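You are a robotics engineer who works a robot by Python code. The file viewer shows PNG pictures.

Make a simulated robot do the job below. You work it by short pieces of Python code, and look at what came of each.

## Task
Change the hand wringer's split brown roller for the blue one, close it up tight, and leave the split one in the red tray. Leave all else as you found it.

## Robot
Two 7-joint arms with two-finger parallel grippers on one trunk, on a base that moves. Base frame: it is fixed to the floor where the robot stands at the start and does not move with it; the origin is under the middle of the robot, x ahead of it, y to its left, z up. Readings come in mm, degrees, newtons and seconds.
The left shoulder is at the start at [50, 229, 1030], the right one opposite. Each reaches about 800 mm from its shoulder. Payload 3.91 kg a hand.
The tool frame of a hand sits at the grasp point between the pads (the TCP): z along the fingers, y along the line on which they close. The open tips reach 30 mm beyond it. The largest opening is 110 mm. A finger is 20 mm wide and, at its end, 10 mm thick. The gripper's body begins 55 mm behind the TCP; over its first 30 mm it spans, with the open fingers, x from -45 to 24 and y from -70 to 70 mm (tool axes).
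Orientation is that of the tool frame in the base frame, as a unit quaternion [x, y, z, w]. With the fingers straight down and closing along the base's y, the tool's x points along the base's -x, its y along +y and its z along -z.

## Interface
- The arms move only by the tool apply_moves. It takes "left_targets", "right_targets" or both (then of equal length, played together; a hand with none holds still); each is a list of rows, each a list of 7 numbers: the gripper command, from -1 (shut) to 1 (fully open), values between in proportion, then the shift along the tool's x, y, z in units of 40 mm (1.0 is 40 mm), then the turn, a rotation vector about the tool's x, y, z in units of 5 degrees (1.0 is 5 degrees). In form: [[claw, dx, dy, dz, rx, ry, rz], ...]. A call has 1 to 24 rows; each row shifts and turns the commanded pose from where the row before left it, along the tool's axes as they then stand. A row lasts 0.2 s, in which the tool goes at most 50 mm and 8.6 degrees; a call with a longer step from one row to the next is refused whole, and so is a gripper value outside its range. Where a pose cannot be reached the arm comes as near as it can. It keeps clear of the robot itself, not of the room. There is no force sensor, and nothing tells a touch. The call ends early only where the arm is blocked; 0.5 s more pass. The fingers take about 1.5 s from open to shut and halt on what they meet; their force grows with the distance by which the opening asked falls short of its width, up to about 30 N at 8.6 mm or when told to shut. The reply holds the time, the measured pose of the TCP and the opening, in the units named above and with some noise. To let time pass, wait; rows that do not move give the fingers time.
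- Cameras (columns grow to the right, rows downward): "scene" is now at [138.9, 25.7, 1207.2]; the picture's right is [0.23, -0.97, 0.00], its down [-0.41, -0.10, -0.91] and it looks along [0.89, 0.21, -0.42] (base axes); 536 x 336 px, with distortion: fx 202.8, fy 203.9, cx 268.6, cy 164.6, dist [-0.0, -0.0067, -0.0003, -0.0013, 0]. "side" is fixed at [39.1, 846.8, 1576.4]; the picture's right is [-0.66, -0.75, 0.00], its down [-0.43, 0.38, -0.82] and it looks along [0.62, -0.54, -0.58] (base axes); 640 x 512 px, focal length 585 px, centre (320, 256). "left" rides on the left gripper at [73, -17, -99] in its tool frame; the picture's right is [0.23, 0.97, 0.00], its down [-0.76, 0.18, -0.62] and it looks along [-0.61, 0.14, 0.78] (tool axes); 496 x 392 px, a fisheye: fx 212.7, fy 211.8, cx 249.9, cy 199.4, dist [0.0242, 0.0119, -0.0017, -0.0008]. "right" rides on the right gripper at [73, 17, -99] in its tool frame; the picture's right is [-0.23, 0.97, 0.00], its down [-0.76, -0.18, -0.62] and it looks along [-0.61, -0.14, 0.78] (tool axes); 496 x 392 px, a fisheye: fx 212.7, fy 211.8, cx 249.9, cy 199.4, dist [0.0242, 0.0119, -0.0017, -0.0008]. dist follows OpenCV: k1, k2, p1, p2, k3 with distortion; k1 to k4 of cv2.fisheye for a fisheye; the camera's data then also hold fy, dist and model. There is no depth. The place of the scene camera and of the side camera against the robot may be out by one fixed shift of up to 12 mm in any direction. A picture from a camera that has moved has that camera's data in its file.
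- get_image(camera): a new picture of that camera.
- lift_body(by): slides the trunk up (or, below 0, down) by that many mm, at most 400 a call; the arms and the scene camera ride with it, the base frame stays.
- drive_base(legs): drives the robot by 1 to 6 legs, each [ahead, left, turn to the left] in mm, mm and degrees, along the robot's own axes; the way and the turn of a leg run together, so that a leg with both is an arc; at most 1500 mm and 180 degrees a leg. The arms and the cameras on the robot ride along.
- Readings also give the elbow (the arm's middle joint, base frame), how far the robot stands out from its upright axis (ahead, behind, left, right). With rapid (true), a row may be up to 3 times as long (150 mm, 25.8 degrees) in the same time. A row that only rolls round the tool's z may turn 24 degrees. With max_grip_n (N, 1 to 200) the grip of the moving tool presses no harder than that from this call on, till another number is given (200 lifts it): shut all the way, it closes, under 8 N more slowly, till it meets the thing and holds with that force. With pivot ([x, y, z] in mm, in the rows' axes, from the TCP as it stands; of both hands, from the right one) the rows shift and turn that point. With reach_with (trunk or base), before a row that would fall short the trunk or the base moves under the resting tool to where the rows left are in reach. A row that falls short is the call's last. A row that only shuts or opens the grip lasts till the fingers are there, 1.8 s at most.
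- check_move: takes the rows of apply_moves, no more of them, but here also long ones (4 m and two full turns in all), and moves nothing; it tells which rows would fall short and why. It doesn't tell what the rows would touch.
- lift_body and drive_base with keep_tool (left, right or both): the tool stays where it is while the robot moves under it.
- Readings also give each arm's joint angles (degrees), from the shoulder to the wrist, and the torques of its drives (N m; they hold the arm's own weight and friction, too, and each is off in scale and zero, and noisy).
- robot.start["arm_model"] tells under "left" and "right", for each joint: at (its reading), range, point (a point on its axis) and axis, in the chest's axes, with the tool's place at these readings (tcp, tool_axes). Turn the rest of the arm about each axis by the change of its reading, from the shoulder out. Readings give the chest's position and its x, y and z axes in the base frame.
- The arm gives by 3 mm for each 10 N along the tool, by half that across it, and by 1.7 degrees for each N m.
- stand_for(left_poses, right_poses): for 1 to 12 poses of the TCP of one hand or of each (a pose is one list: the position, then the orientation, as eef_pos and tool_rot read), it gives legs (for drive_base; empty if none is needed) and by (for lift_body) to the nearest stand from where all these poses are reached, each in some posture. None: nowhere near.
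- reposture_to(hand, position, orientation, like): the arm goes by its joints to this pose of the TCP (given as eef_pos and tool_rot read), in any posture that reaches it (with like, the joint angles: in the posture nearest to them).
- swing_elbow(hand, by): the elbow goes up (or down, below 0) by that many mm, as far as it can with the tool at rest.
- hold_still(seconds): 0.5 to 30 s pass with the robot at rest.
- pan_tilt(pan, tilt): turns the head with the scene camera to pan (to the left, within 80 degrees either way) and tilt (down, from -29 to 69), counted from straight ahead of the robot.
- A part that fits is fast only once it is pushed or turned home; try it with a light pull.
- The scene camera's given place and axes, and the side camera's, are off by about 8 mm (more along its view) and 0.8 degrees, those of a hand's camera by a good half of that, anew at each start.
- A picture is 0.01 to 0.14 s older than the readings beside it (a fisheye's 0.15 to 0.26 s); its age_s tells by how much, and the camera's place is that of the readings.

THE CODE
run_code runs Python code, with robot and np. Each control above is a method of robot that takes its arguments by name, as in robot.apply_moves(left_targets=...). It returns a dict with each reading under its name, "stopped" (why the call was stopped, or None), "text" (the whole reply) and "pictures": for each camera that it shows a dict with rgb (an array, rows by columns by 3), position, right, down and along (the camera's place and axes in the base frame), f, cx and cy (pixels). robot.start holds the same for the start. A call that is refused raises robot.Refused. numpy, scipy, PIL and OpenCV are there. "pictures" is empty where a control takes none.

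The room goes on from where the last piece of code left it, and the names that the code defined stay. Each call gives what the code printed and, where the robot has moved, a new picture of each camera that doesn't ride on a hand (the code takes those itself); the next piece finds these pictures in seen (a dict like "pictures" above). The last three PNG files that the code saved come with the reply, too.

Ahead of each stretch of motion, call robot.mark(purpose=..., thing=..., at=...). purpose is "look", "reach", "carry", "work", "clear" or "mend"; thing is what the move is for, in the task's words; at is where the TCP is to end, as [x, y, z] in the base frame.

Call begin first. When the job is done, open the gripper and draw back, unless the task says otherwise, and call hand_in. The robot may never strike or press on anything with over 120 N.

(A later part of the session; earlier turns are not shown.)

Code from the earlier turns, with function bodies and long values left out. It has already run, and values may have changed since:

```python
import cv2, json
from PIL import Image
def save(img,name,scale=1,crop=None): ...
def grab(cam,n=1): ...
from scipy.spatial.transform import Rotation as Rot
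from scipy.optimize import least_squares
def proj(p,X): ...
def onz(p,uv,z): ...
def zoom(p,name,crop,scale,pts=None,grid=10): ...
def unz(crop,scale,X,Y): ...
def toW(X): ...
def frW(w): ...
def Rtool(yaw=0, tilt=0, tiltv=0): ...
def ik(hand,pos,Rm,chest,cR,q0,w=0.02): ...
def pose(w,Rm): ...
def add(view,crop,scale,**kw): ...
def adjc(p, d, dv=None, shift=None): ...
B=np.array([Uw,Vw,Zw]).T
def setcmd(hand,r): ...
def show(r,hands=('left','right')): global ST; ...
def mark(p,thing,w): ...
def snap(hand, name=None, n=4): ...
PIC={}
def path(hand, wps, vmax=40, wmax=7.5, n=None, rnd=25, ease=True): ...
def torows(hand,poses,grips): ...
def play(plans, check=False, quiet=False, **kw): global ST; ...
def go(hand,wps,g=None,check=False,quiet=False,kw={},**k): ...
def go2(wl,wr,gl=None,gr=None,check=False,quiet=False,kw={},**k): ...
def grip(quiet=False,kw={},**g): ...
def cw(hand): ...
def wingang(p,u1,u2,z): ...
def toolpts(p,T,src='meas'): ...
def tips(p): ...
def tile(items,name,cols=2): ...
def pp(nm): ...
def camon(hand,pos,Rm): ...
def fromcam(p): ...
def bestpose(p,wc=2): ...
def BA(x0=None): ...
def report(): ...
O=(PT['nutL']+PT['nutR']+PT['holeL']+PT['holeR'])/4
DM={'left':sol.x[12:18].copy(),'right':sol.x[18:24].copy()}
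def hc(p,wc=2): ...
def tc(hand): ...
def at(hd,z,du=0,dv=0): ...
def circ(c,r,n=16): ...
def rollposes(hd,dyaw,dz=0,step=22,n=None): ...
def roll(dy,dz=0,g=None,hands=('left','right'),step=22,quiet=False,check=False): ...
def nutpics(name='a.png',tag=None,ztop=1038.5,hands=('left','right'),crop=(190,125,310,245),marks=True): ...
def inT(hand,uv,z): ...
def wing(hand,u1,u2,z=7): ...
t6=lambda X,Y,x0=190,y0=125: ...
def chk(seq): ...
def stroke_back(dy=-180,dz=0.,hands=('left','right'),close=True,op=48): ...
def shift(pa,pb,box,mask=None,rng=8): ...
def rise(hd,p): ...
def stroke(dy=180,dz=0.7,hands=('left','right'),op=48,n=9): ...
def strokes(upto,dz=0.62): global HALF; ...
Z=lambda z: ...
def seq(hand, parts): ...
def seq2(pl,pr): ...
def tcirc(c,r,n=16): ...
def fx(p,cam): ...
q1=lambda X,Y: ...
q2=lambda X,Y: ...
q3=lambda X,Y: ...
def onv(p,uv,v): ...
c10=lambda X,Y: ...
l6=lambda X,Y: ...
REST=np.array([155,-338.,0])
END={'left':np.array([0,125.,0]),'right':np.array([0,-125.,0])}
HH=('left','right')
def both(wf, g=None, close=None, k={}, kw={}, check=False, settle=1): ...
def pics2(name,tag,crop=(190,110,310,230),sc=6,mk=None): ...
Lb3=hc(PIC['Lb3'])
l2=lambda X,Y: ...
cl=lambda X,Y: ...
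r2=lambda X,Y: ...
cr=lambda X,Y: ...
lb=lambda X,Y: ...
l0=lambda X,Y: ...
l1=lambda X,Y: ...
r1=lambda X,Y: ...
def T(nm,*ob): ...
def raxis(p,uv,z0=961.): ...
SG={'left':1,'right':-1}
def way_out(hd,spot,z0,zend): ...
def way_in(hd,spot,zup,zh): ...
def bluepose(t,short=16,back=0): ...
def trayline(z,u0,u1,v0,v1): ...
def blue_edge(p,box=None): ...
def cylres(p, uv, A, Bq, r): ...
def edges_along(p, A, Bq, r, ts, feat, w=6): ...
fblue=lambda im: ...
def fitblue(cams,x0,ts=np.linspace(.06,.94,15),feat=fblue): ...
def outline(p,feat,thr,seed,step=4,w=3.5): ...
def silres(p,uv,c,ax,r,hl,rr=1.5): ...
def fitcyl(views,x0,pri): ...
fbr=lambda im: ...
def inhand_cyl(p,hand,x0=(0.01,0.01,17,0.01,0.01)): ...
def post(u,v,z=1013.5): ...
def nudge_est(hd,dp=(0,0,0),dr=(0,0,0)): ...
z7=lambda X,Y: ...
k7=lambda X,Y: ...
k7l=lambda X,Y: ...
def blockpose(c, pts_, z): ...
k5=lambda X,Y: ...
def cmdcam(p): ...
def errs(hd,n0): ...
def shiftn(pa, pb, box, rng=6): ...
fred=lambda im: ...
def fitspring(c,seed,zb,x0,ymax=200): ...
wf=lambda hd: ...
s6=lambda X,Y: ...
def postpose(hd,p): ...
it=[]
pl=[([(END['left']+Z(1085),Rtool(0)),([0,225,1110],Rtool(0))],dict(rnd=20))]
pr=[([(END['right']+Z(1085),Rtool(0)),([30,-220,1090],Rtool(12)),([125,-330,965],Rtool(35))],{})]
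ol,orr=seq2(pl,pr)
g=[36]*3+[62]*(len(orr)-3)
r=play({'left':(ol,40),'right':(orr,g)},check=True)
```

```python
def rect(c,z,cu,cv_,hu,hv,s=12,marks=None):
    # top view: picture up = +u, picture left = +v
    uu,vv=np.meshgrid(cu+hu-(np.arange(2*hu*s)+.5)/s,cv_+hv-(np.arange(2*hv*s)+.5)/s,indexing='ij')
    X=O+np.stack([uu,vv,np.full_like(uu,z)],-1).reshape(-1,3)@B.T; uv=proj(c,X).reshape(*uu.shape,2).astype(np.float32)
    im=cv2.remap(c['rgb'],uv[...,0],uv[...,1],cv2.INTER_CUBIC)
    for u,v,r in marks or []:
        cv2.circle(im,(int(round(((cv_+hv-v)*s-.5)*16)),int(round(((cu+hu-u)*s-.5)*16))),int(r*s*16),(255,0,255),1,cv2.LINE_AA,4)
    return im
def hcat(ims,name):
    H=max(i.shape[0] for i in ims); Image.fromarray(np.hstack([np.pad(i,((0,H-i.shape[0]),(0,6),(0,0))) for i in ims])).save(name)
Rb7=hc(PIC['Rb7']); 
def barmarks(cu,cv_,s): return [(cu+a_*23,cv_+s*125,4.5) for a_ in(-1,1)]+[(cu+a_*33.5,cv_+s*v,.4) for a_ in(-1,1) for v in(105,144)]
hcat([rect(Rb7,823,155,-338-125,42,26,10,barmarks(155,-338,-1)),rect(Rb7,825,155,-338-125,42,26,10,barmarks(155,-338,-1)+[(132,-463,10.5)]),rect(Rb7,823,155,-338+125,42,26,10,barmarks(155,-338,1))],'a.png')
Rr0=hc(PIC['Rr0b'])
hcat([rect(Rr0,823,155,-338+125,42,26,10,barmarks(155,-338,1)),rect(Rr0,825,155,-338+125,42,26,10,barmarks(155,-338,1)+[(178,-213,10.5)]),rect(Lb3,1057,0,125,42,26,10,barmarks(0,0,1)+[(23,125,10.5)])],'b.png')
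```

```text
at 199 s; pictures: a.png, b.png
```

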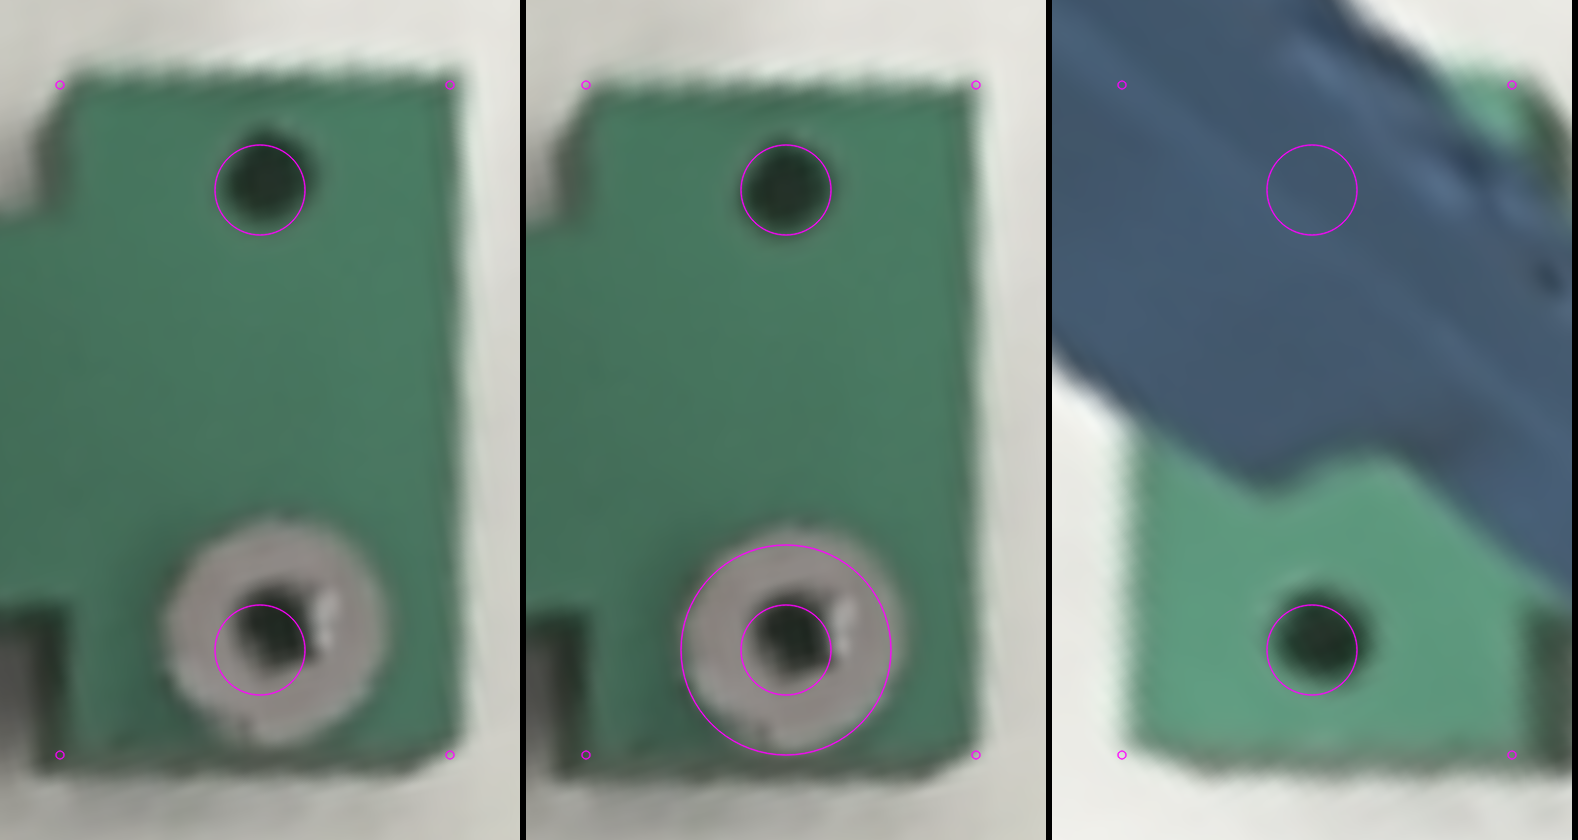

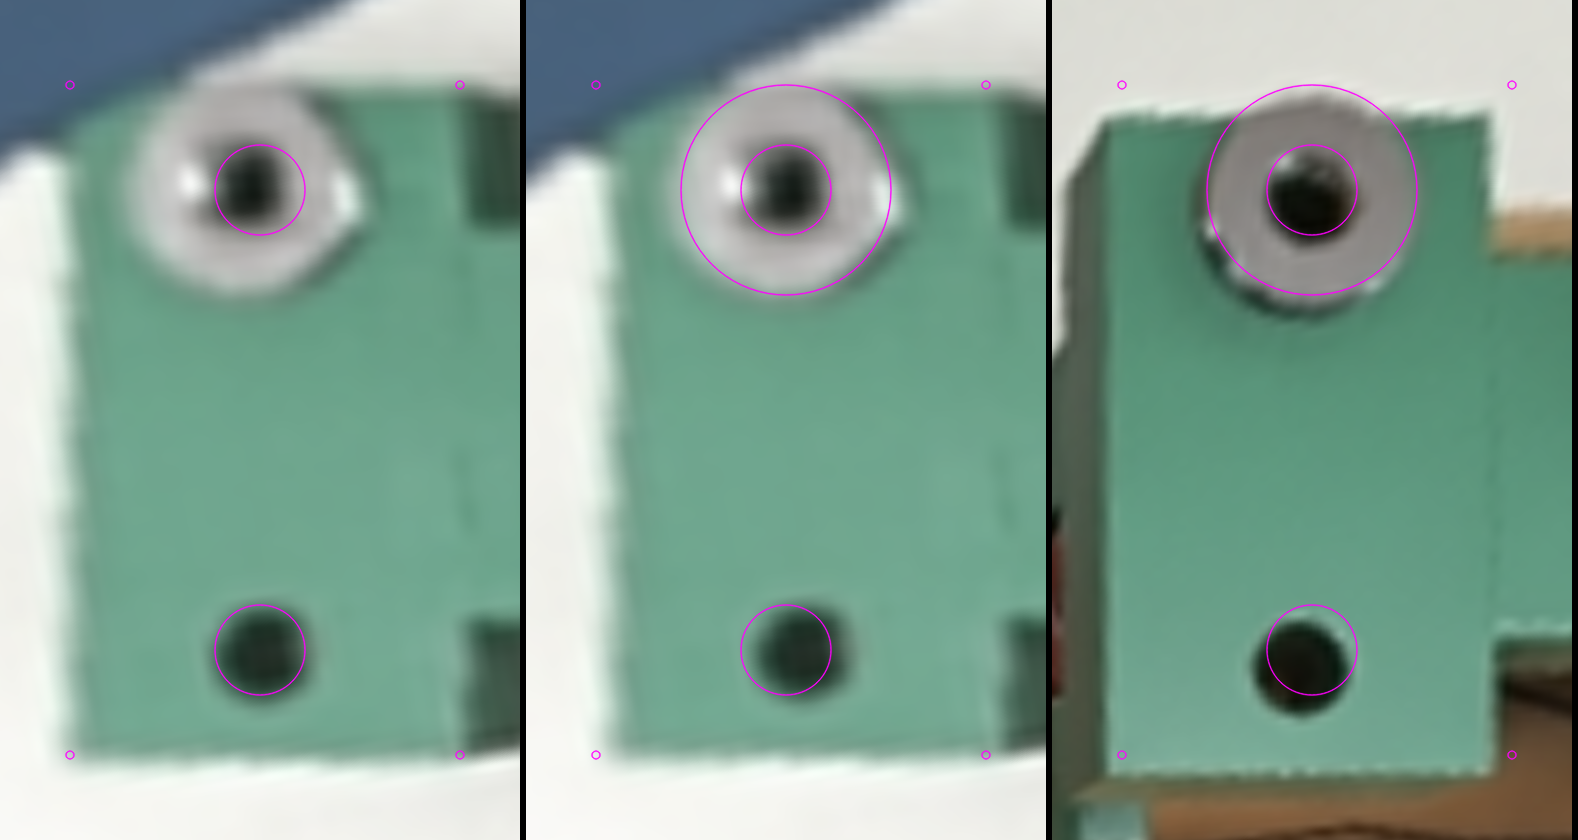

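```python
G=REST+[0.5,0,0]
ps=seq('right',[([(G+Z(885),Rtool(90))],dict(vmax=30)),([(G+Z(838.3),Rtool(90))],dict(vmax=16))])
play({'right':(ps,62)})
p=snap('right','Rb8'); print('vs at release',shiftn(PIC['Rb6'],p,(140,5,200,45)),shiftn(PIC['Rb6'],p,(235,0,285,25)),'vs held',shiftn(PIC['Rb4'],p,(140,5,200,45)),shiftn(PIC['Rb4'],p,(235,0,285,25)))
tile([(PIC['Rb5'],(125,0,305,100),4,None),(p,(125,0,305,100),4,None)],'a.png')
```

```text
right W [ 158.3 -339.1  836.1] err [ 2.8 -1.1 -2.2] [-0.39  0.27 -0.3 ] w 61.6 q [  81   65 -104   76   91  -68  -59] tq [11.25, 0.91, 7.14, -0.94, 0.26, -0.02, -0.02]
t 202.3 chest [-440.9  -51.3 1172.8]
vs at release (array([3.5, 2.5]), 0.97) (array([3.2, 3. ]), 0.94) vs held (array([1.5, 3. ]), 0.95) (array([1.9, 3. ]), 0.81)
at 202 s; pictures: scene, side, a.png
```

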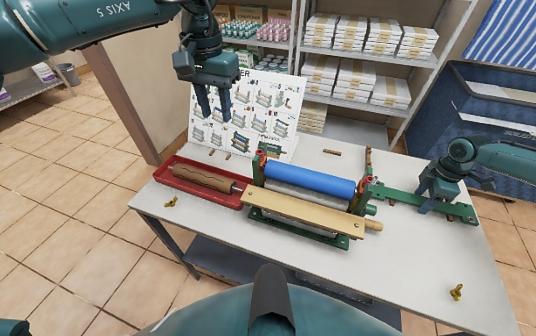

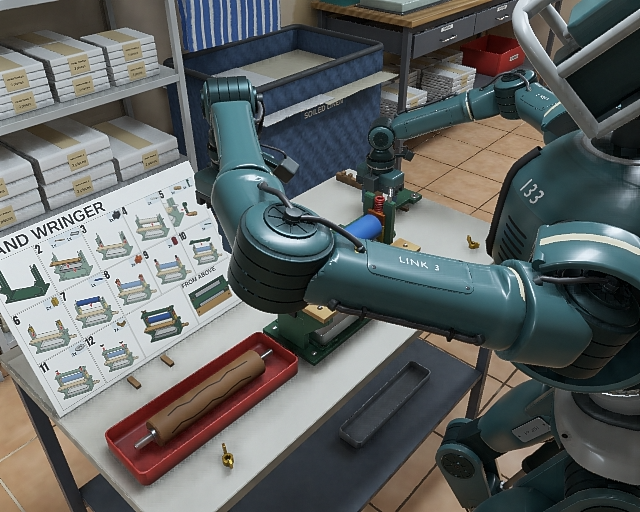

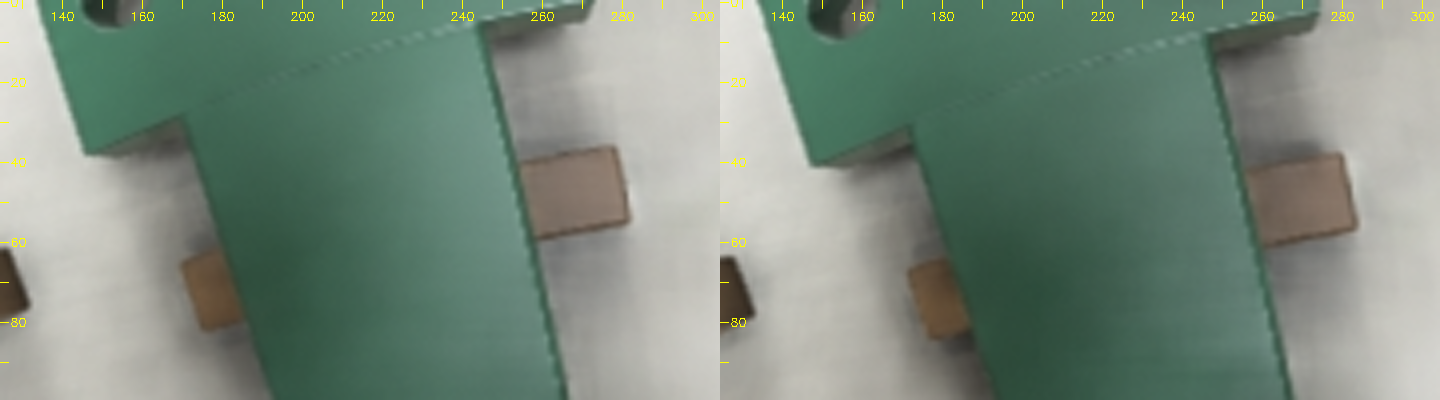

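```python
grip(right=0)
mark('carry','top bar',[0,0,1039])
ps=seq('right',[([(G+Z(856),Rtool(90))],dict(vmax=8,ease=False)),([(G+Z(980),Rtool(90)),([115,-190,1090],Rtool(90)),([0,0,1098],Rtool(90)),([0,0,1074],Rtool(90))],dict(vmax=32,rnd=45))])
r=play({'right':(ps,0)},check=True)
if 'every row' in r['text']:
    play({'right':(ps+[ps[-1]],0)})
    p=snap('right','Rb9',6); pl=snap('left','Lb9',6); sc=grab('scene',6); PIC['Cb9']=sc
    print('bar in hand vs before',shiftn(PIC['Rb3'],p,(140,5,200,45)),shiftn(PIC['Rb3'],p,(225,0,262,16)),'screw',shiftn(PIC['Rb3'],p,(280,0,300,16)),toW(fromcam(p)[0]))
    tile([(p,(130,0,380,250),2.6,None),(pl,(80,70,210,200),5,None),(PIC['Rb3'],(130,0,380,250),2.6,None),(PIC['Lb3'],(80,70,210,200),5,None)],'a.png')
    zoom(sc,'b.png',(235,115,405,215),8)
```

```text
right W [ 156.2 -338.5  837.6] err [ 0.7 -0.5 -0.7] [-0.09 -0.08 -0.22] w 39.6 q [  80   66 -104   77   91  -67  -59] tq [11.66, 1.67, 6.94, -0.27, 0.16, 0.15, 0.02]
t 203.0 chest [-440.8  -51.3 1172.8]
every row is in reach
right W [   2.6    1.1 1073.8] err [ 2.6  1.1 -0.2] [ 0.   0.  -0.3] w 39.6 q [107  31 -94 101 105 -92   0] tq [15.43, -0.81, 8.72, -2.11, 0.12, 0.03, 0.03]
t 208.0 chest [-441.1  -52.5 1169.9]
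bar in hand vs before (array([-0.1,  3.1]), 0.96) (array([1. , 3.1]), 0.89) screw (array([0.2, 1.4]), 0.98) [  -0.4    0.7 1071.6]
at 208 s; pictures: scene, side, a.png, b.png
```

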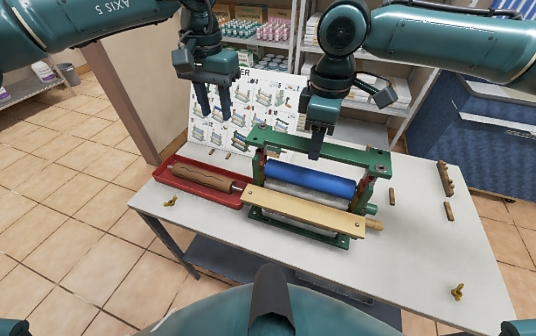

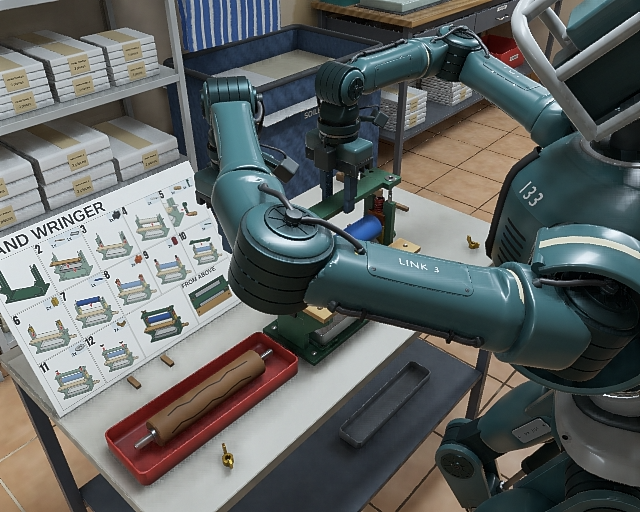

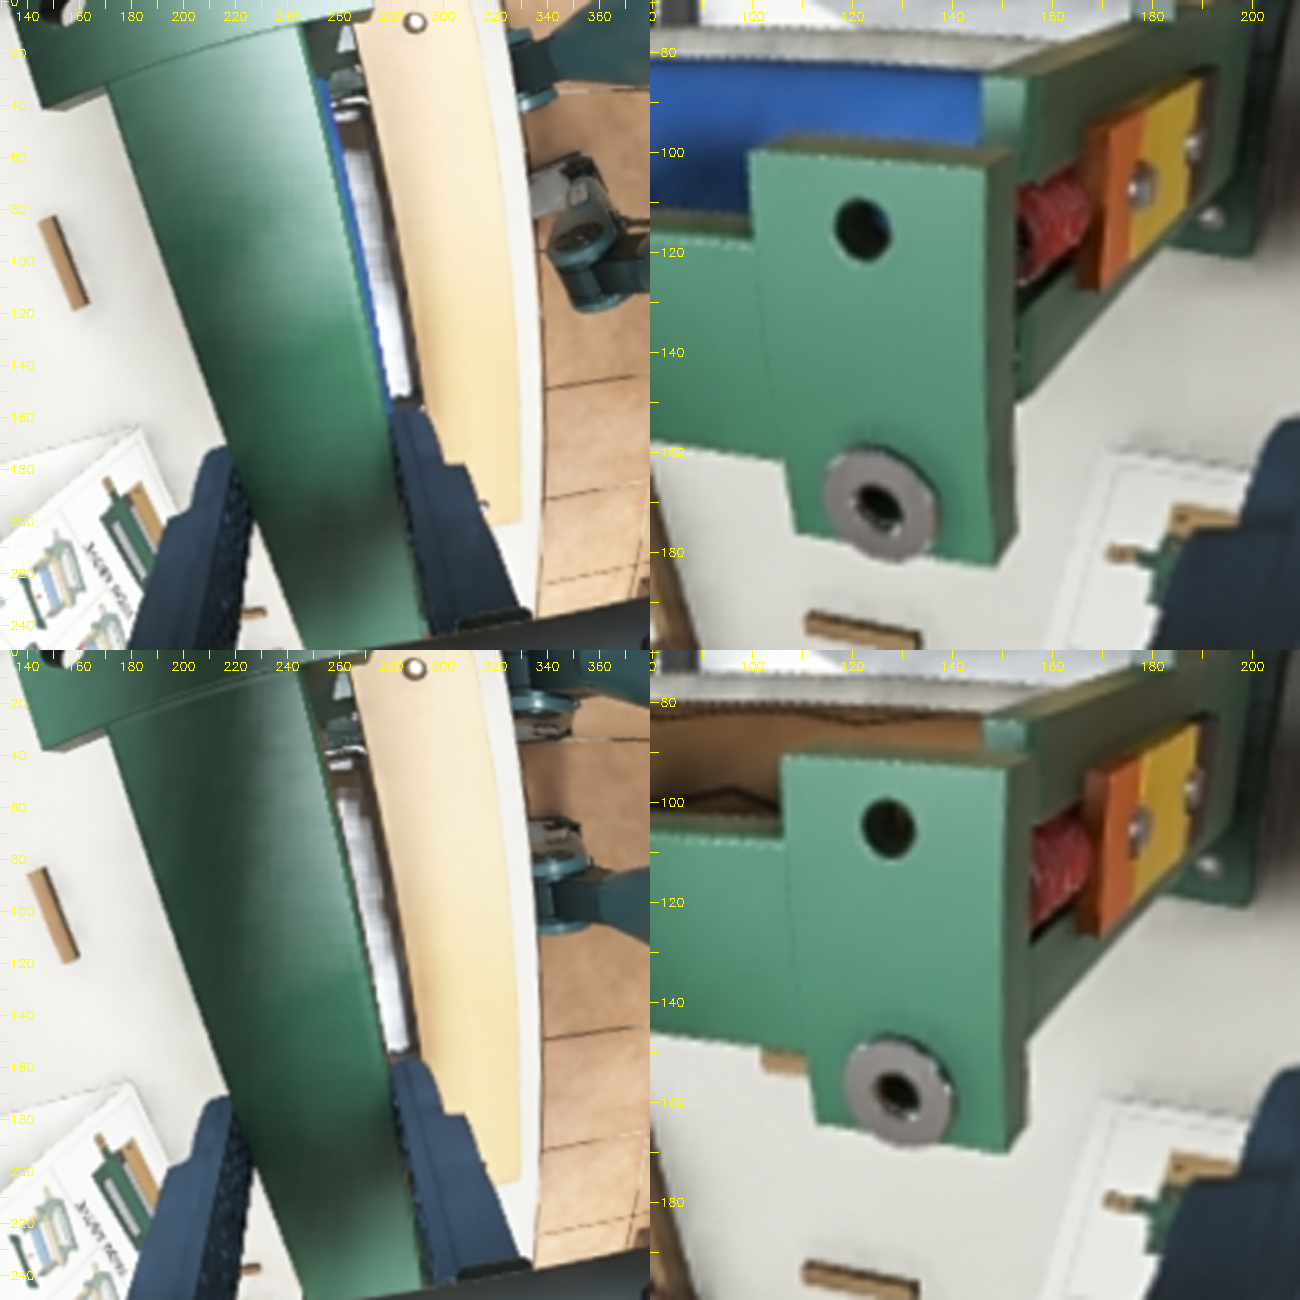

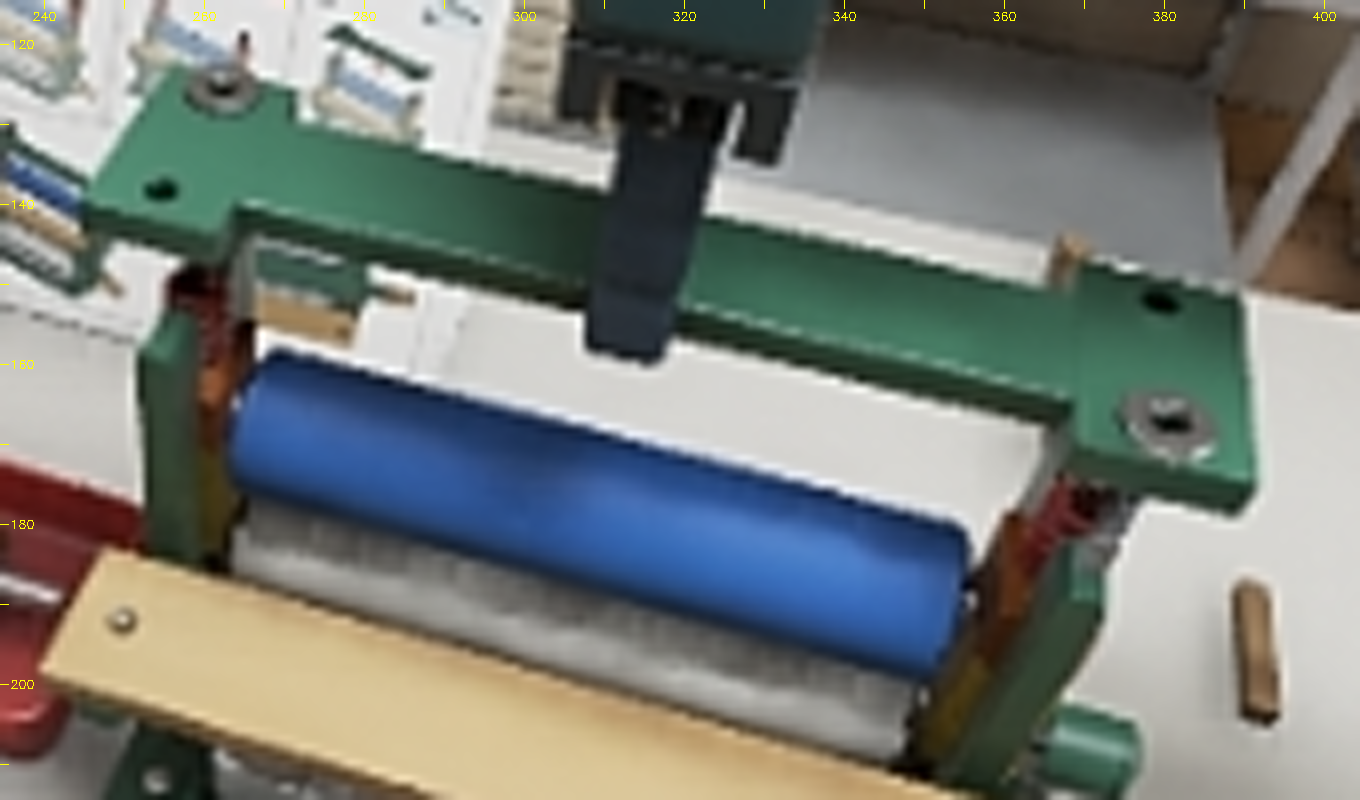

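```python
for nm in('Rb3','Rb9','Lb3','Lb9'):
    p=PIC[nm]; Rr=Rtool(90) if nm[0]=='R' else Rtool(0)
    print(nm,toW(p['meas'][0]),toW(fromcam(p)[0]),[np.round(np.degrees(Rot.from_matrix(x@Rr.T).as_rotvec())@B,2).tolist() for x in(p['meas'][1],fromcam(p)[1])])
for box in[(140,78,170,125),(85,105,115,145),(160,155,195,200),(280,0,300,16),(335,135,375,160),(335,175,375,200),(40,60,110,110),(20,150,90,220),(215,228,235,242)]:
    print(box,shiftn(PIC['Rb3'],PIC['Rb9'],box,8))
for box in[(165,80,202,130),(108,188,138,202),(168,155,198,195),(210,60,240,125)]:
    print('L',box,shiftn(PIC['Lb3'],PIC['Lb9'],box,8))
tile([(PIC['Rb9'],(0,0,496,300),1.5,None),(PIC['Rb3'],(0,0,496,300),1.5,None)],'a.png')
```

```text
Rb3 [   0.4   -0.7 1070.5] [  -2.1   -1.6 1070.3] [[0.17, 0.15, 0.02], [-0.07, 0.23, -0.03]]
Rb9 [   2.6    1.1 1073.8] [  -0.4    0.7 1071.6] [[0.0, 0.0, -0.3], [-0.19, 0.03, -0.31]]
Lb3 [   1.5  225.4 1111.1] [  -1.1  224.3 1111.6] [[0.12, 0.11, 0.16], [-0.02, 0.14, 0.05]]
Lb9 [  -0.2  225.  1110.7] [  -1.1  223.8 1108.8] [[-0.01, -0.23, 0.05], [0.04, -0.16, 0.03]]
(140, 78, 170, 125) (array([ 3.9, -0.9]), 0.98)
(85, 105, 115, 145) (array([ 4.1, -1.5]), 0.99)
(160, 155, 195, 200) (array([ 2.9, -2.4]), 0.96)
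(280, 0, 300, 16) (array([0.2, 1.4]), 0.98)
(335, 135, 375, 160) (array([ 0.5, -0.2]), 0.97)
(335, 175, 375, 200) (array([ 0.8, -0.2]), 0.98)
(40, 60, 110, 110) (array([3.8, 0.2]), 0.74)
(20, 150, 90, 220) (array([ 2.4, -0.6]), 0.91)
(215, 228, 235, 242) (array([ 0.5, -2.4]), 0.92)
L (165, 80, 202, 130) (array([0.4, 0.6]), 0.95)
L (108, 188, 138, 202) (array([0.5, 0.1]), 1.0)
L (168, 155, 198, 195) (array([0.2, 0.2]), 0.98)
L (210, 60, 240, 125) (array([0.4, 0.4]), 0.77)
at 208 s; pictures: a.png
```

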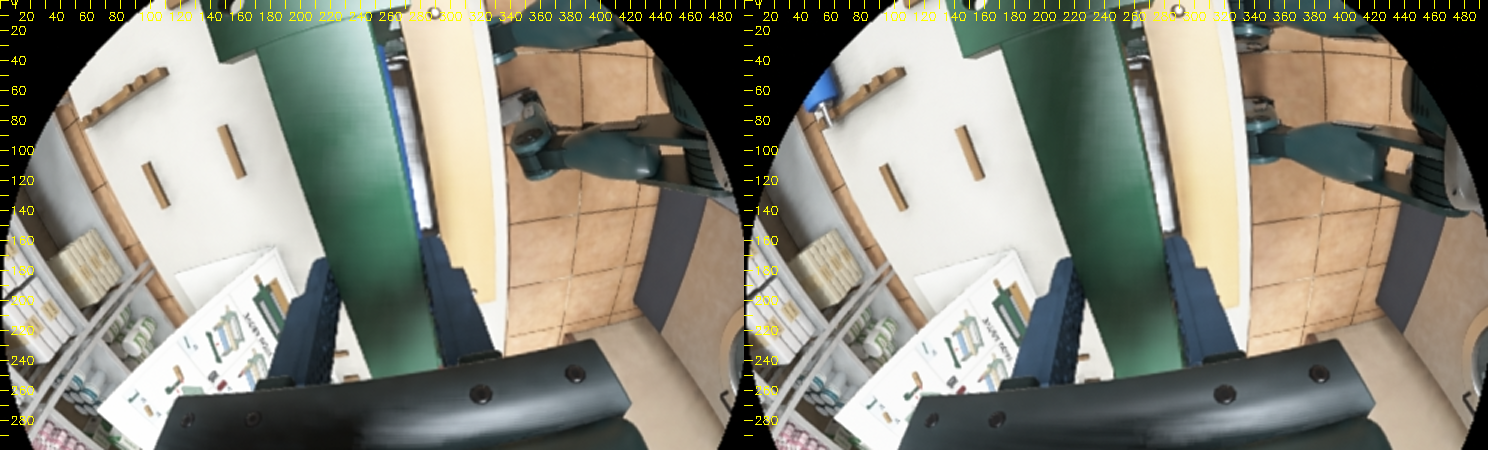

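```python
def relpose(cref,pcur,patches,ccur0=None,rng=8,pri=(5,.5)):
    # patches: (centre px, half size, height z); gives the current tool pose
    X=[];U_=[]
    for (x,y),hs,z in patches:
        d,q=shiftn(cref,pcur,(x-hs,max(0,y-hs),x+hs,y+hs),rng)
        if q>.8: X.append(onz(cref,(x,y),z)); U_.append(np.array([x,y])+d)
    X=np.array(X);U_=np.array(U_); hd=pcur['hand']; p0,R0=bestpose(pcur,.3)
    cam=lambda x:adjc(camon(hd,p0+B@x[:3],Rot.from_rotvec(B@np.radians(x[3:])).as_matrix()@R0),DM[hd])
    s=least_squares(lambda x:np.r_[(proj(cam(x),X)-U_).ravel()/.25,x[:3]/pri[0],x[3:]/pri[1]],np.zeros(6),loss='soft_l1')
    pos=p0+B@s.x[:3]; Rm=Rot.from_rotvec(B@np.radians(s.x[3:])).as_matrix()@R0
    print('pose',toW(pos),'rot vs cmd',np.round(np.degrees(Rot.from_matrix(Rm@pcur['cmd'][1].T).as_rotvec())@B,2),'res',np.round(s.fun[:-6]*.25,1)); return pos,Rm,dict(cam(s.x),rgb=pcur['rgb'])
Rb3=hc(PIC['Rb3']); print('ref',toW(bestpose(PIC['Rb3'])[0]),np.round(np.degrees(Rot.from_matrix(bestpose(PIC['Rb3'])[1]@PIC['Rb3']['cmd'][1].T).as_rotvec())@B,2))
PA=[((148,86),8,812),((159,116),8,812),((94,112),8,812),((106,137),8,812),((183,167),9,803),((116,181),9,803),((289,7),8,931),((264,40),8,835),((105,50),9,820),((227,237),7,810),((380,142),12,0),((375,190),12,0),((420,135),10,0),((62,180),14,500),((322,200),8,929),((382,30),10,0)]
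pos9,R9,Rb9=relpose(Rb3,PIC['Rb9'],PA)
Lb9=hc(PIC['Lb9']); Lb3=hc(PIC['Lb3'])
PB=[((178,105),9,961),((191,112),7,815),((104,150),8,812),((113,192),8,812),((132,197),8,812),((170,161),8,803),((222,63),9,832),((218,118),8,832),((274,168),9,810),((304,174),9,810),((150,84),6,1011),((85,185),10,820)]
_,_,Lb9=relpose(Lb3,PIC['Lb9'],PB)
hcat([rect(Lb9,1058,0,125,46,28,9,barmarks(0,0,1)),rect(Lb3,1055,0,125,46,28,9,barmarks(0,0,1)),rect(hc(PIC['Lb1']),1023.5,0,125,46,28,9,barmarks(0,0,1))],'a.png')
```

```text
ref [  -0.4   -0.6 1071.2] [ 0.   0.2 -0. ]
pose [   1.    -0.6 1080.1] rot vs cmd [-0.2 -0.1 -0.2] res [-0.1  0.1 -0.2  0.  -0.1  0.1 -0.1  0.1 -0.9 -0.4 -0.  -0.1  0.   0.4 -0.   0.   0.  -0.1  1.1  0.1 -0.   0.1  0.   0.   0.3 -0.2  1.5 -0.3]
pose [  -1.4  224.6 1109.9] rot vs cmd [-0.  -0.1 -0. ] res [-0.1 -0.2 -0.  -0.   0.1  0.  -0.   0.   0.1  0.4 -0.1  0.1 -0.2 -0.1  0.1  0.2  0.2 -0.2  0.2  0.1 -2.5 -8.5]
at 208 s; pictures: a.png
```

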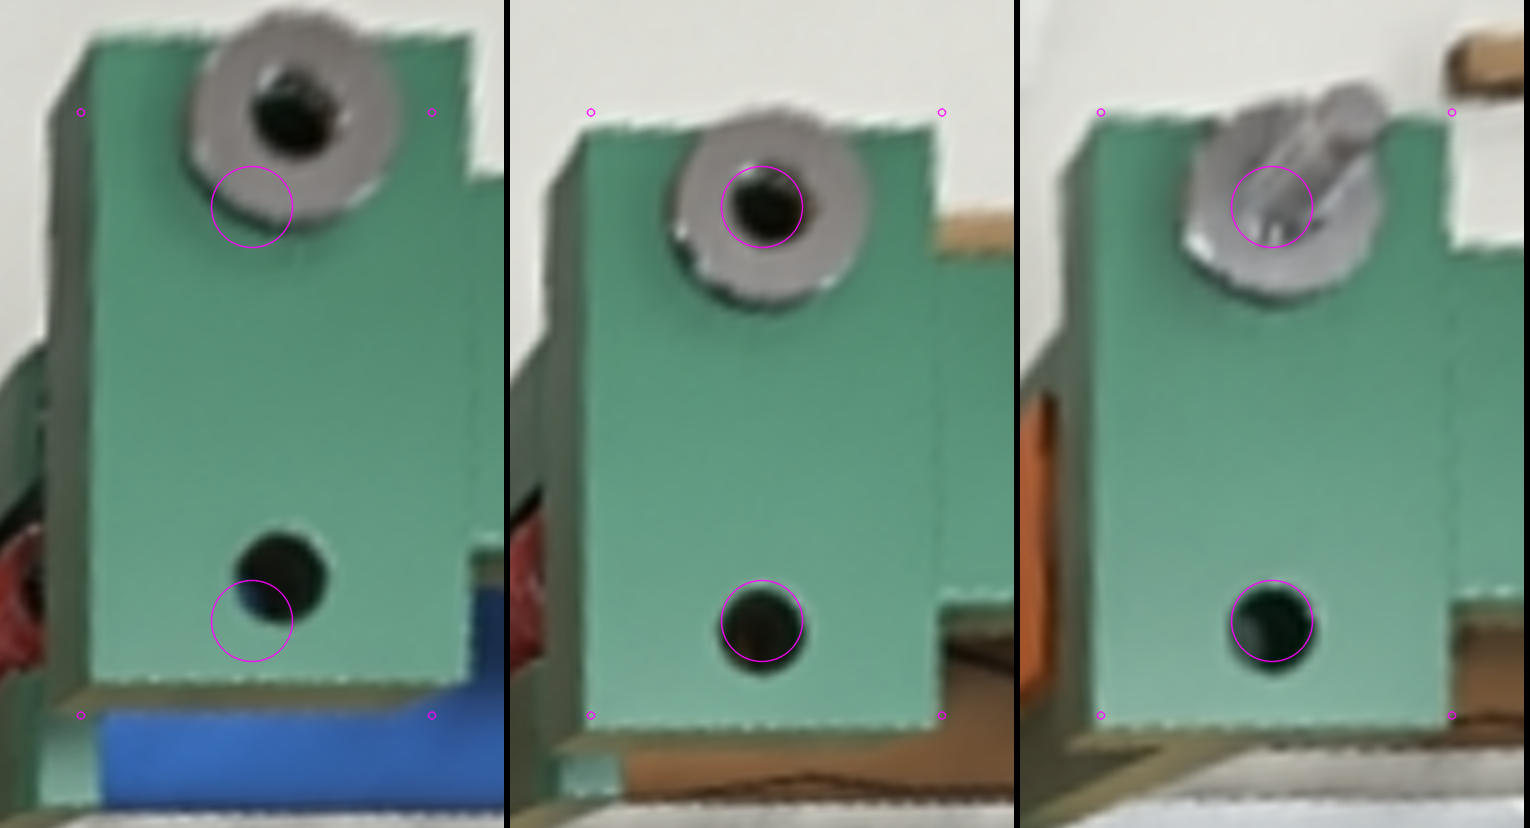

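```python
print(len(ps),[round(float(toW(q[0])[2]),1) for q in ps[-6:]], PIC['Rb9']['age_s'])
r=robot.hold_still(seconds=0.5); show(r)
p=snap('right','Rb10',6); pl=snap('left','Lb10',6)
pos9,R9,Rb10=relpose(Rb3,p,PA); _,_,Lb10=relpose(Lb3,pl,PB[:-2])
print('bar in hand vs before',shiftn(PIC['Rb3'],p,(140,5,200,45)),shiftn(PIC['Rb3'],p,(225,0,262,16)))
hcat([rect(Lb10,1058,0,125,46,28,9,barmarks(0,0,1)),rect(Lb3,1055,0,125,46,28,9,barmarks(0,0,1))],'a.png')
```

```text
23 [1094.4, 1095.5, 1096.6, 1097.5, 1084.6, 1074.0] 0.202
left W [  -0.4  225.2 1110.6] err [-0.4  0.2  0.6] [-0.01 -0.23  0.05] w 39.9 q [ 108   26  -93   82  -75   97 -144] tq [16.16, -0.41, 6.54, -1.79, -0.04, 0.01, -0.01]
right W [   2.5    1.3 1074. ] err [2.5 1.3 0. ] [-0.15  0.17 -0.3 ] w 39.6 q [107  31 -94 101 105 -92   0] tq [16.13, -0.47, 9.01, -2.4, 0.18, -0.01, -0.03]
t 208.5 chest [-441.2  -52.4 1169.9]
pose [   0.6   -0.8 1075.8] rot vs cmd [-0.2 -0.1 -0.2] res [-0.   0.  -0.2  0.2 -0.1 -0.  -0.1 -0.1 -0.1 -0.2  0.1  0.  -0.1  0.3  0.  -0.  -0.1 -0.1  1.1  0.1 -0.   0.1 -0.   0.1  0.1 -0.3  1.2 -0.3]
pose [  -1.6  224.3 1109.9] rot vs cmd [ 0.  -0.2  0. ] res [ 0.  -0.  -0.1 -0.1 -0.  -0.1 -0.1 -0.1  0.1  0.2  0.   0.1 -0.  -0.  -0.   0.2  0.1 -0.2]
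bar in hand vs before (array([-0.1,  3.1]), 0.96) (array([0.6, 3.1]), 0.9)
at 208 s; pictures: scene, side, a.png
```

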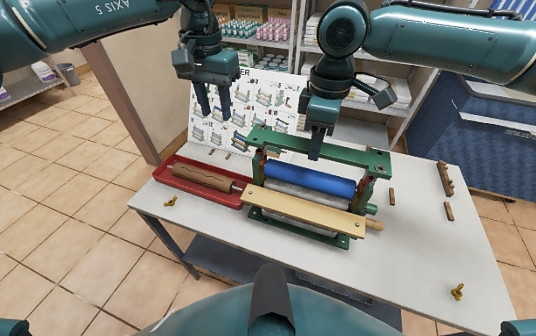

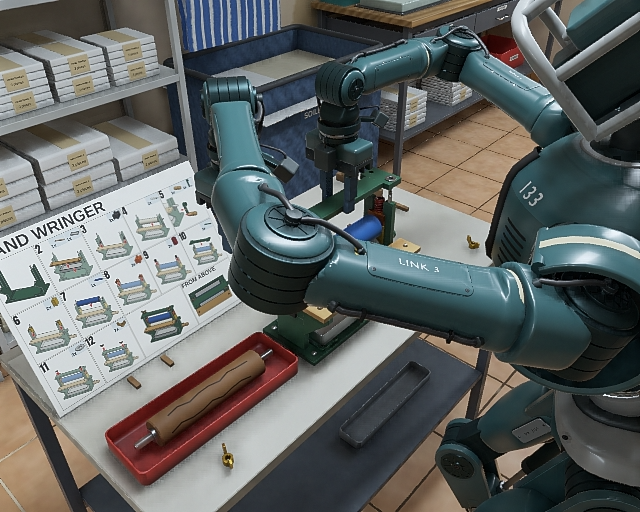

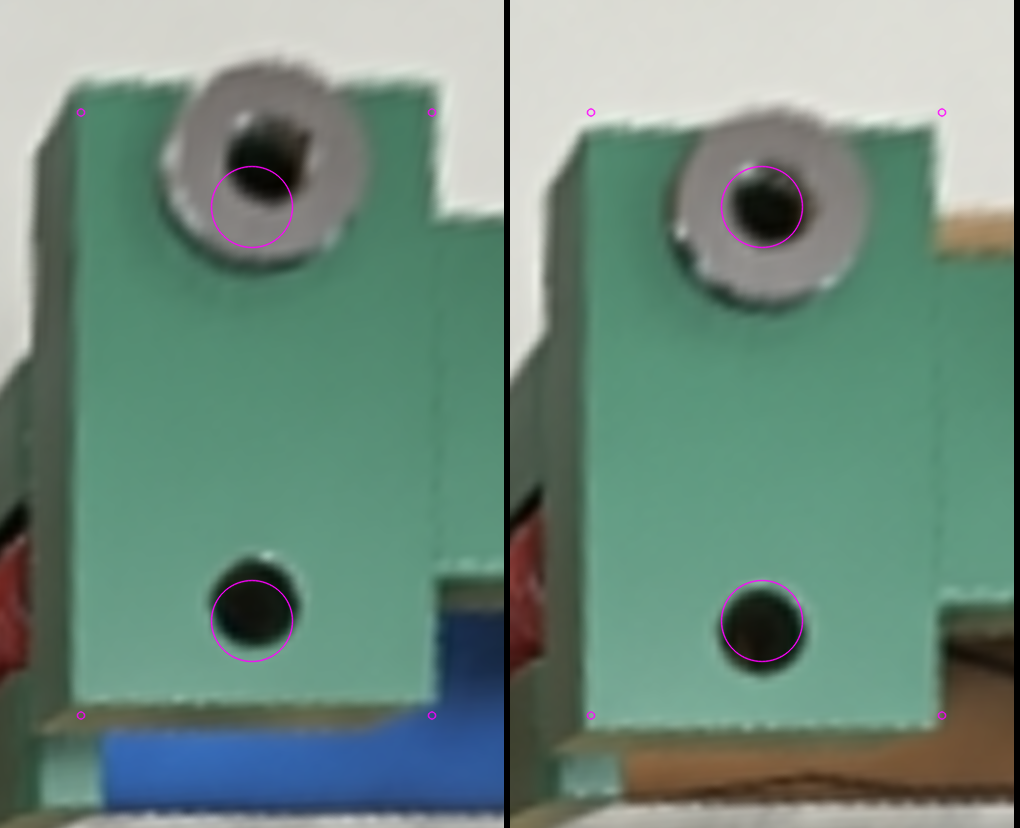

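```python
Rb0=hc(PIC['Rb0']); print('ref',toW(bestpose(PIC['Rb0'])[0]))
PA0=[((146,86),8,812),((157,116),8,812),((104,135),8,812),((183,167),9,803),((116,181),9,803),((288,7),8,931),((263,40),7,835),((105,50),9,820),((225,235),7,810),((380,142),12,0),((375,190),12,0),((420,135),10,0),((62,180),14,500),((382,30),10,0)]
pos9,R9,Rb10=relpose(Rb0,PIC['Rb10'],PA0)
Lb0=hc(PIC['Lb0']); _,_,Lb10=relpose(Lb0,PIC['Lb10'],PB[:-2])
def rectfit(cref,zref,ccur,z0,cu,cv_,hu,hv,zs,mask=None):
    s=3; A=cv2.GaussianBlur(rect(cref,zref,cu,cv_,hu,hv,s).astype(np.float32),(0,0),1.5)
    gm=lambda im:np.sqrt(np.sqrt((cv2.Sobel(im,cv2.CV_32F,1,0)**2+cv2.Sobel(im,cv2.CV_32F,0,1)**2).sum(2)))
    T_=gm(A); out=[]
    for z in zs:
        I=gm(cv2.GaussianBlur(rect(ccur,z,cu,cv_,hu+8,hv+8,s).astype(np.float32),(0,0),1.5))
        M=cv2.matchTemplate(I,T_,cv2.TM_CCOEFF_NORMED,mask=mask); M=cv2.resize(M,None,fx=4,fy=4,interpolation=cv2.INTER_CUBIC); i,j=np.unravel_index(M.argmax(),M.shape)
        out.append((z,round(8-((i+.5)/4-.5)/s,2),round(8-((j+.5)/4-.5)/s,2),round(float(M.max()),3)))
    return out
for o in rectfit(Rb0,1023.5,Rb10,1060,22,-108,14,14,[1059,1060,1061,1062]): print('right end',o)
m=np.ones((2*38*3,2*24*3),np.float32); m[:int(27*3),int(8*3):int(42*3)]=0; m[:,:int(3.5*3)]=0; m[int(73.5*3):]=0
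for o in rectfit(Lb0,1023.5,Lb10,1060,0,125,38,24,np.arange(1058,1066),m): print('left end',o)
hcat([rect(Rb0,1023.5,0,-112,40,22,9,barmarks(0,0,-1)),rect(Rb10,1061,0,-112,40,22,9,barmarks(0,0,-1)),rect(Lb0,1023.5,0,125,40,24,9,barmarks(0,0,1)),rect(Lb10,1061,0,125,40,24,9,barmarks(0,0,1))],'a.png')
print('stud in left view',toW(onz(Lb10,unz((90,60),7,341,657),1038.8)))
```

```text
ref [  -0.8    1.  1074.5]
pose [   1.6    0.2 1073.1] rot vs cmd [-0.1 -0.  -0.2] res [ 0.   0.  -0.1  0.1 -0.1 -0.2  0.2 -0.  -0.1 -0.1  0.1  0.  -0.3  0.   0.   0.  -0.  -0.1  0.1  0.1  0.   0.1]
pose [  -1.2  223.4 1110.6] rot vs cmd [-0.  -0.2  0. ] res [ 0.1 -0.  -0.1 -0.  -0.  -0.2 -0.3 -0.2  5.6  8.6 -0.1  0.2 -0.2  0.   0.   0.3  0.4 -0.5]
right end (1059, np.float64(0.88), np.float64(0.71), 0.849)
right end (1060, np.float64(0.46), np.float64(0.88), 0.846)
right end (1061, np.float64(0.12), np.float64(1.12), 0.839)
right end (1062, np.float64(-0.29), np.float64(1.38), 0.827)
left end (np.int64(1058), np.float64(1.88), np.float64(-0.21), 0.923)
left end (np.int64(1059), np.float64(1.54), np.float64(0.29), 0.94)
left end (np.int64(1060), np.float64(1.21), np.float64(0.88), 0.95)
left end (np.int64(1061), np.float64(0.79), np.float64(1.46), 0.945)
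left end (np.int64(1062), np.float64(0.46), np.float64(1.96), 0.927)
left end (np.int64(1063), np.float64(0.04), np.float64(2.54), 0.899)
left end (np.int64(1064), np.float64(-0.29), np.float64(3.12), 0.861)
left end (np.int64(1065), np.float64(-0.62), np.float64(3.62), 0.818)
stud in left view [  25.3  123.7 1038.8]
at 208 s; pictures: a.png
```

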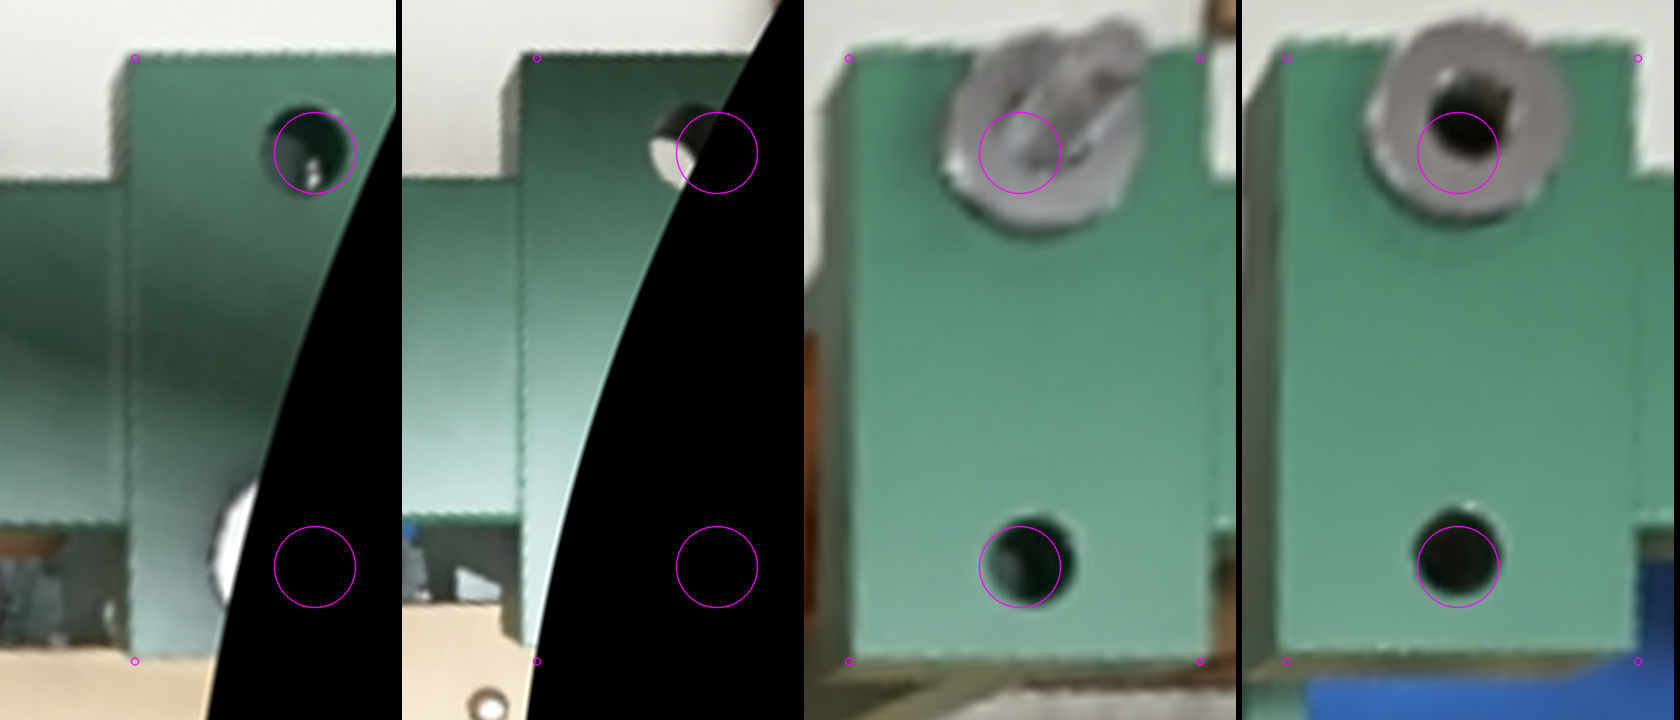

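```python
BO=np.array([-0.9,-0.9,0]); RB=Rtool(90.16)
ps=seq('right',[([(BO+Z(1067),RB)],dict(vmax=4,ease=False)),([(BO+Z(1056),RB)],dict(vmax=2.8,ease=False))])
play({'right':(ps+[ps[-1]]*2,0)})
p=snap('right','Rb11',4); pl=snap('left','Lb11',4); sc=grab('scene',4)
print('bar in hand',shiftn(PIC['Rb10'],p,(140,5,200,45)),toW(fromcam(p)[0]))
Lb11=dict(Lb10,rgb=pl['rgb'])
print(max(rectfit(Lb0,1023.5,Lb11,0,0,125,38,24,np.arange(1038,1052),m),key=lambda o:o[3]))
tile([(pl,(100,75,200,175),7,None),(sc,(350,140,400,200),12,None)],'a.png')
```

```text
right W [   0.1   -1.2 1055.6] err [ 1.  -0.3 -0.4] [-0.07  0.25 -0.3 ] w 39.6 q [105  32 -95 103 103 -90   0] tq [15.9, -0.71, 9.0, -1.97, 0.19, -0.03, -0.01]
t 210.1 chest [-441.2  -52.4 1169.9]
bar in hand (array([0.1, 0. ]), 1.0) [  -0.6   -1.7 1054.1]
(np.int64(1042), np.float64(0.21), np.float64(-0.12), 0.939)
at 210 s; pictures: scene, side, a.png
```

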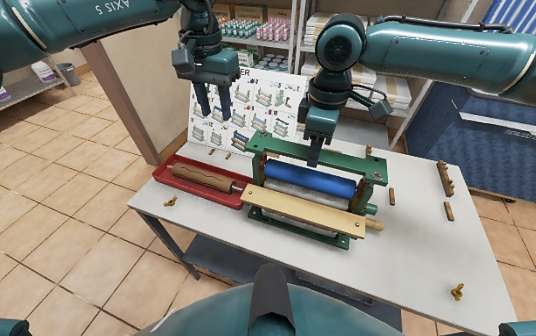

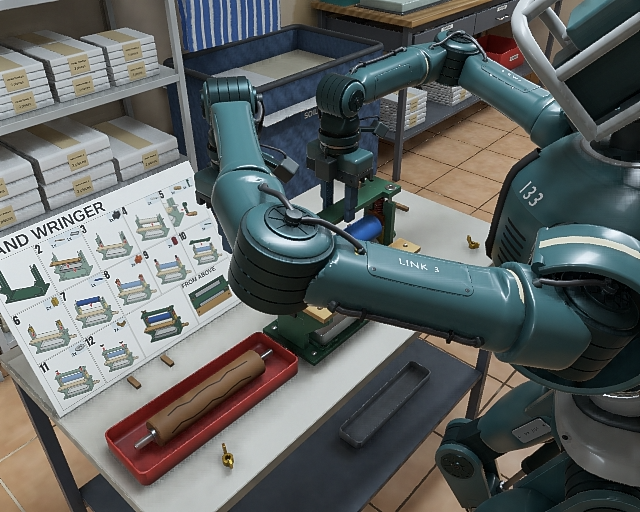

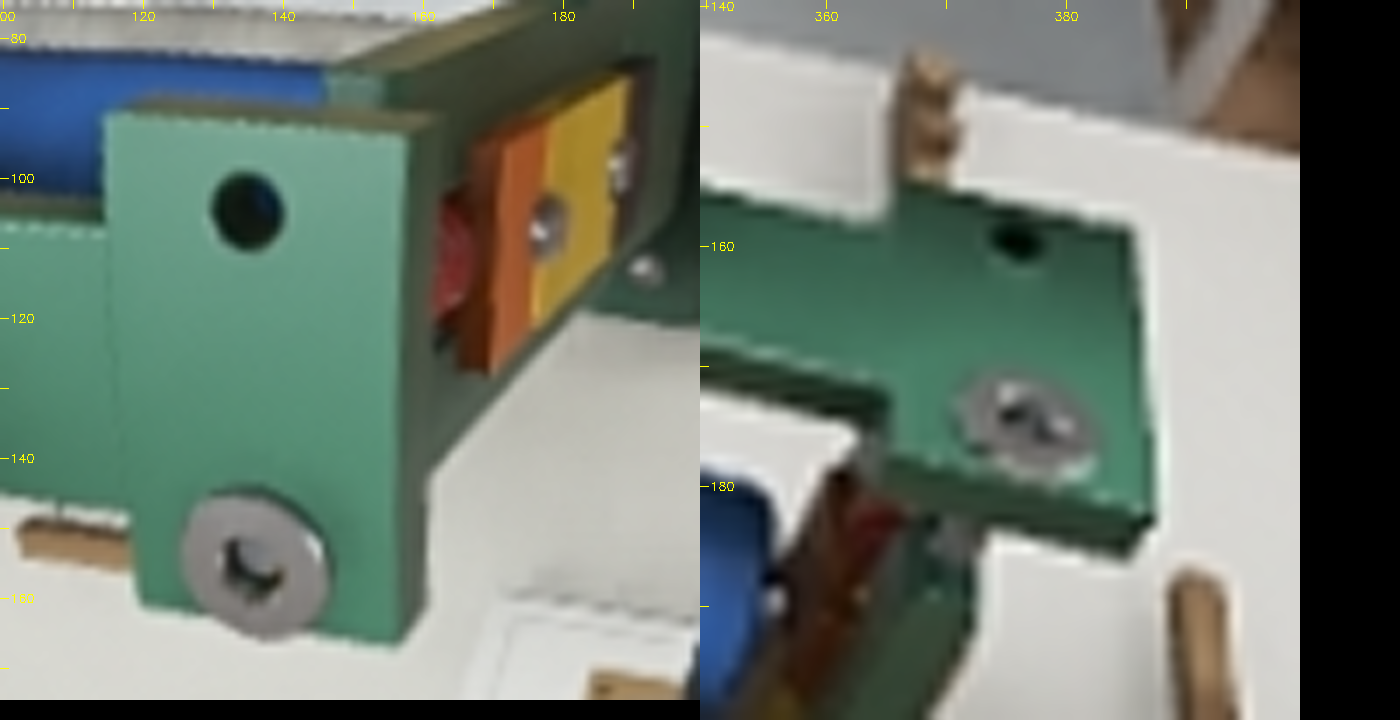

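```python
ps=seq('right',[([(BO+Z(1048),RB)],dict(vmax=2.7,ease=False)),([(BO+Z(1035.5),RB)],dict(vmax=4.2,ease=False))])
play({'right':(ps+[ps[-1]]*2,0)})
p=snap('right','Rb12',4); pl=snap('left','Lb12',4); sc=grab('scene',4); sd=grab('side',4)
print('bar in hand',shiftn(PIC['Rb10'],p,(140,5,200,45)),toW(fromcam(p)[0]))
print(max(rectfit(Lb0,1023.5,dict(Lb10,rgb=pl['rgb']),0,0,125,38,24,np.arange(1019,1032),m),key=lambda o:o[3]))
tile([(pl,(100,75,200,175),6.5,None),(PIC['Lb1'],(100,75,200,175),6.5,None),(sc,(345,145,395,200),12,None),(sd,(358,172,408,222),13,None)],'a.png')
```

```text
right W [   0.2   -1.3 1038.5] err [ 1.1 -0.4  3. ] [-0.08  0.09 -0.3 ] w 39.6 q [104  32 -97 104 102 -88   0] tq [13.13, -1.14, 7.49, -1.71, 0.32, -0.08, -0.08]
t 211.8 chest [-440.9  -51.4 1168.6]
bar in hand (array([0., 0.]), 0.96) [  -0.2   -1.4 1037.7]
(np.int64(1024), np.float64(-0.04), np.float64(-0.21), 0.978)
at 212 s; pictures: scene, side, a.png
```

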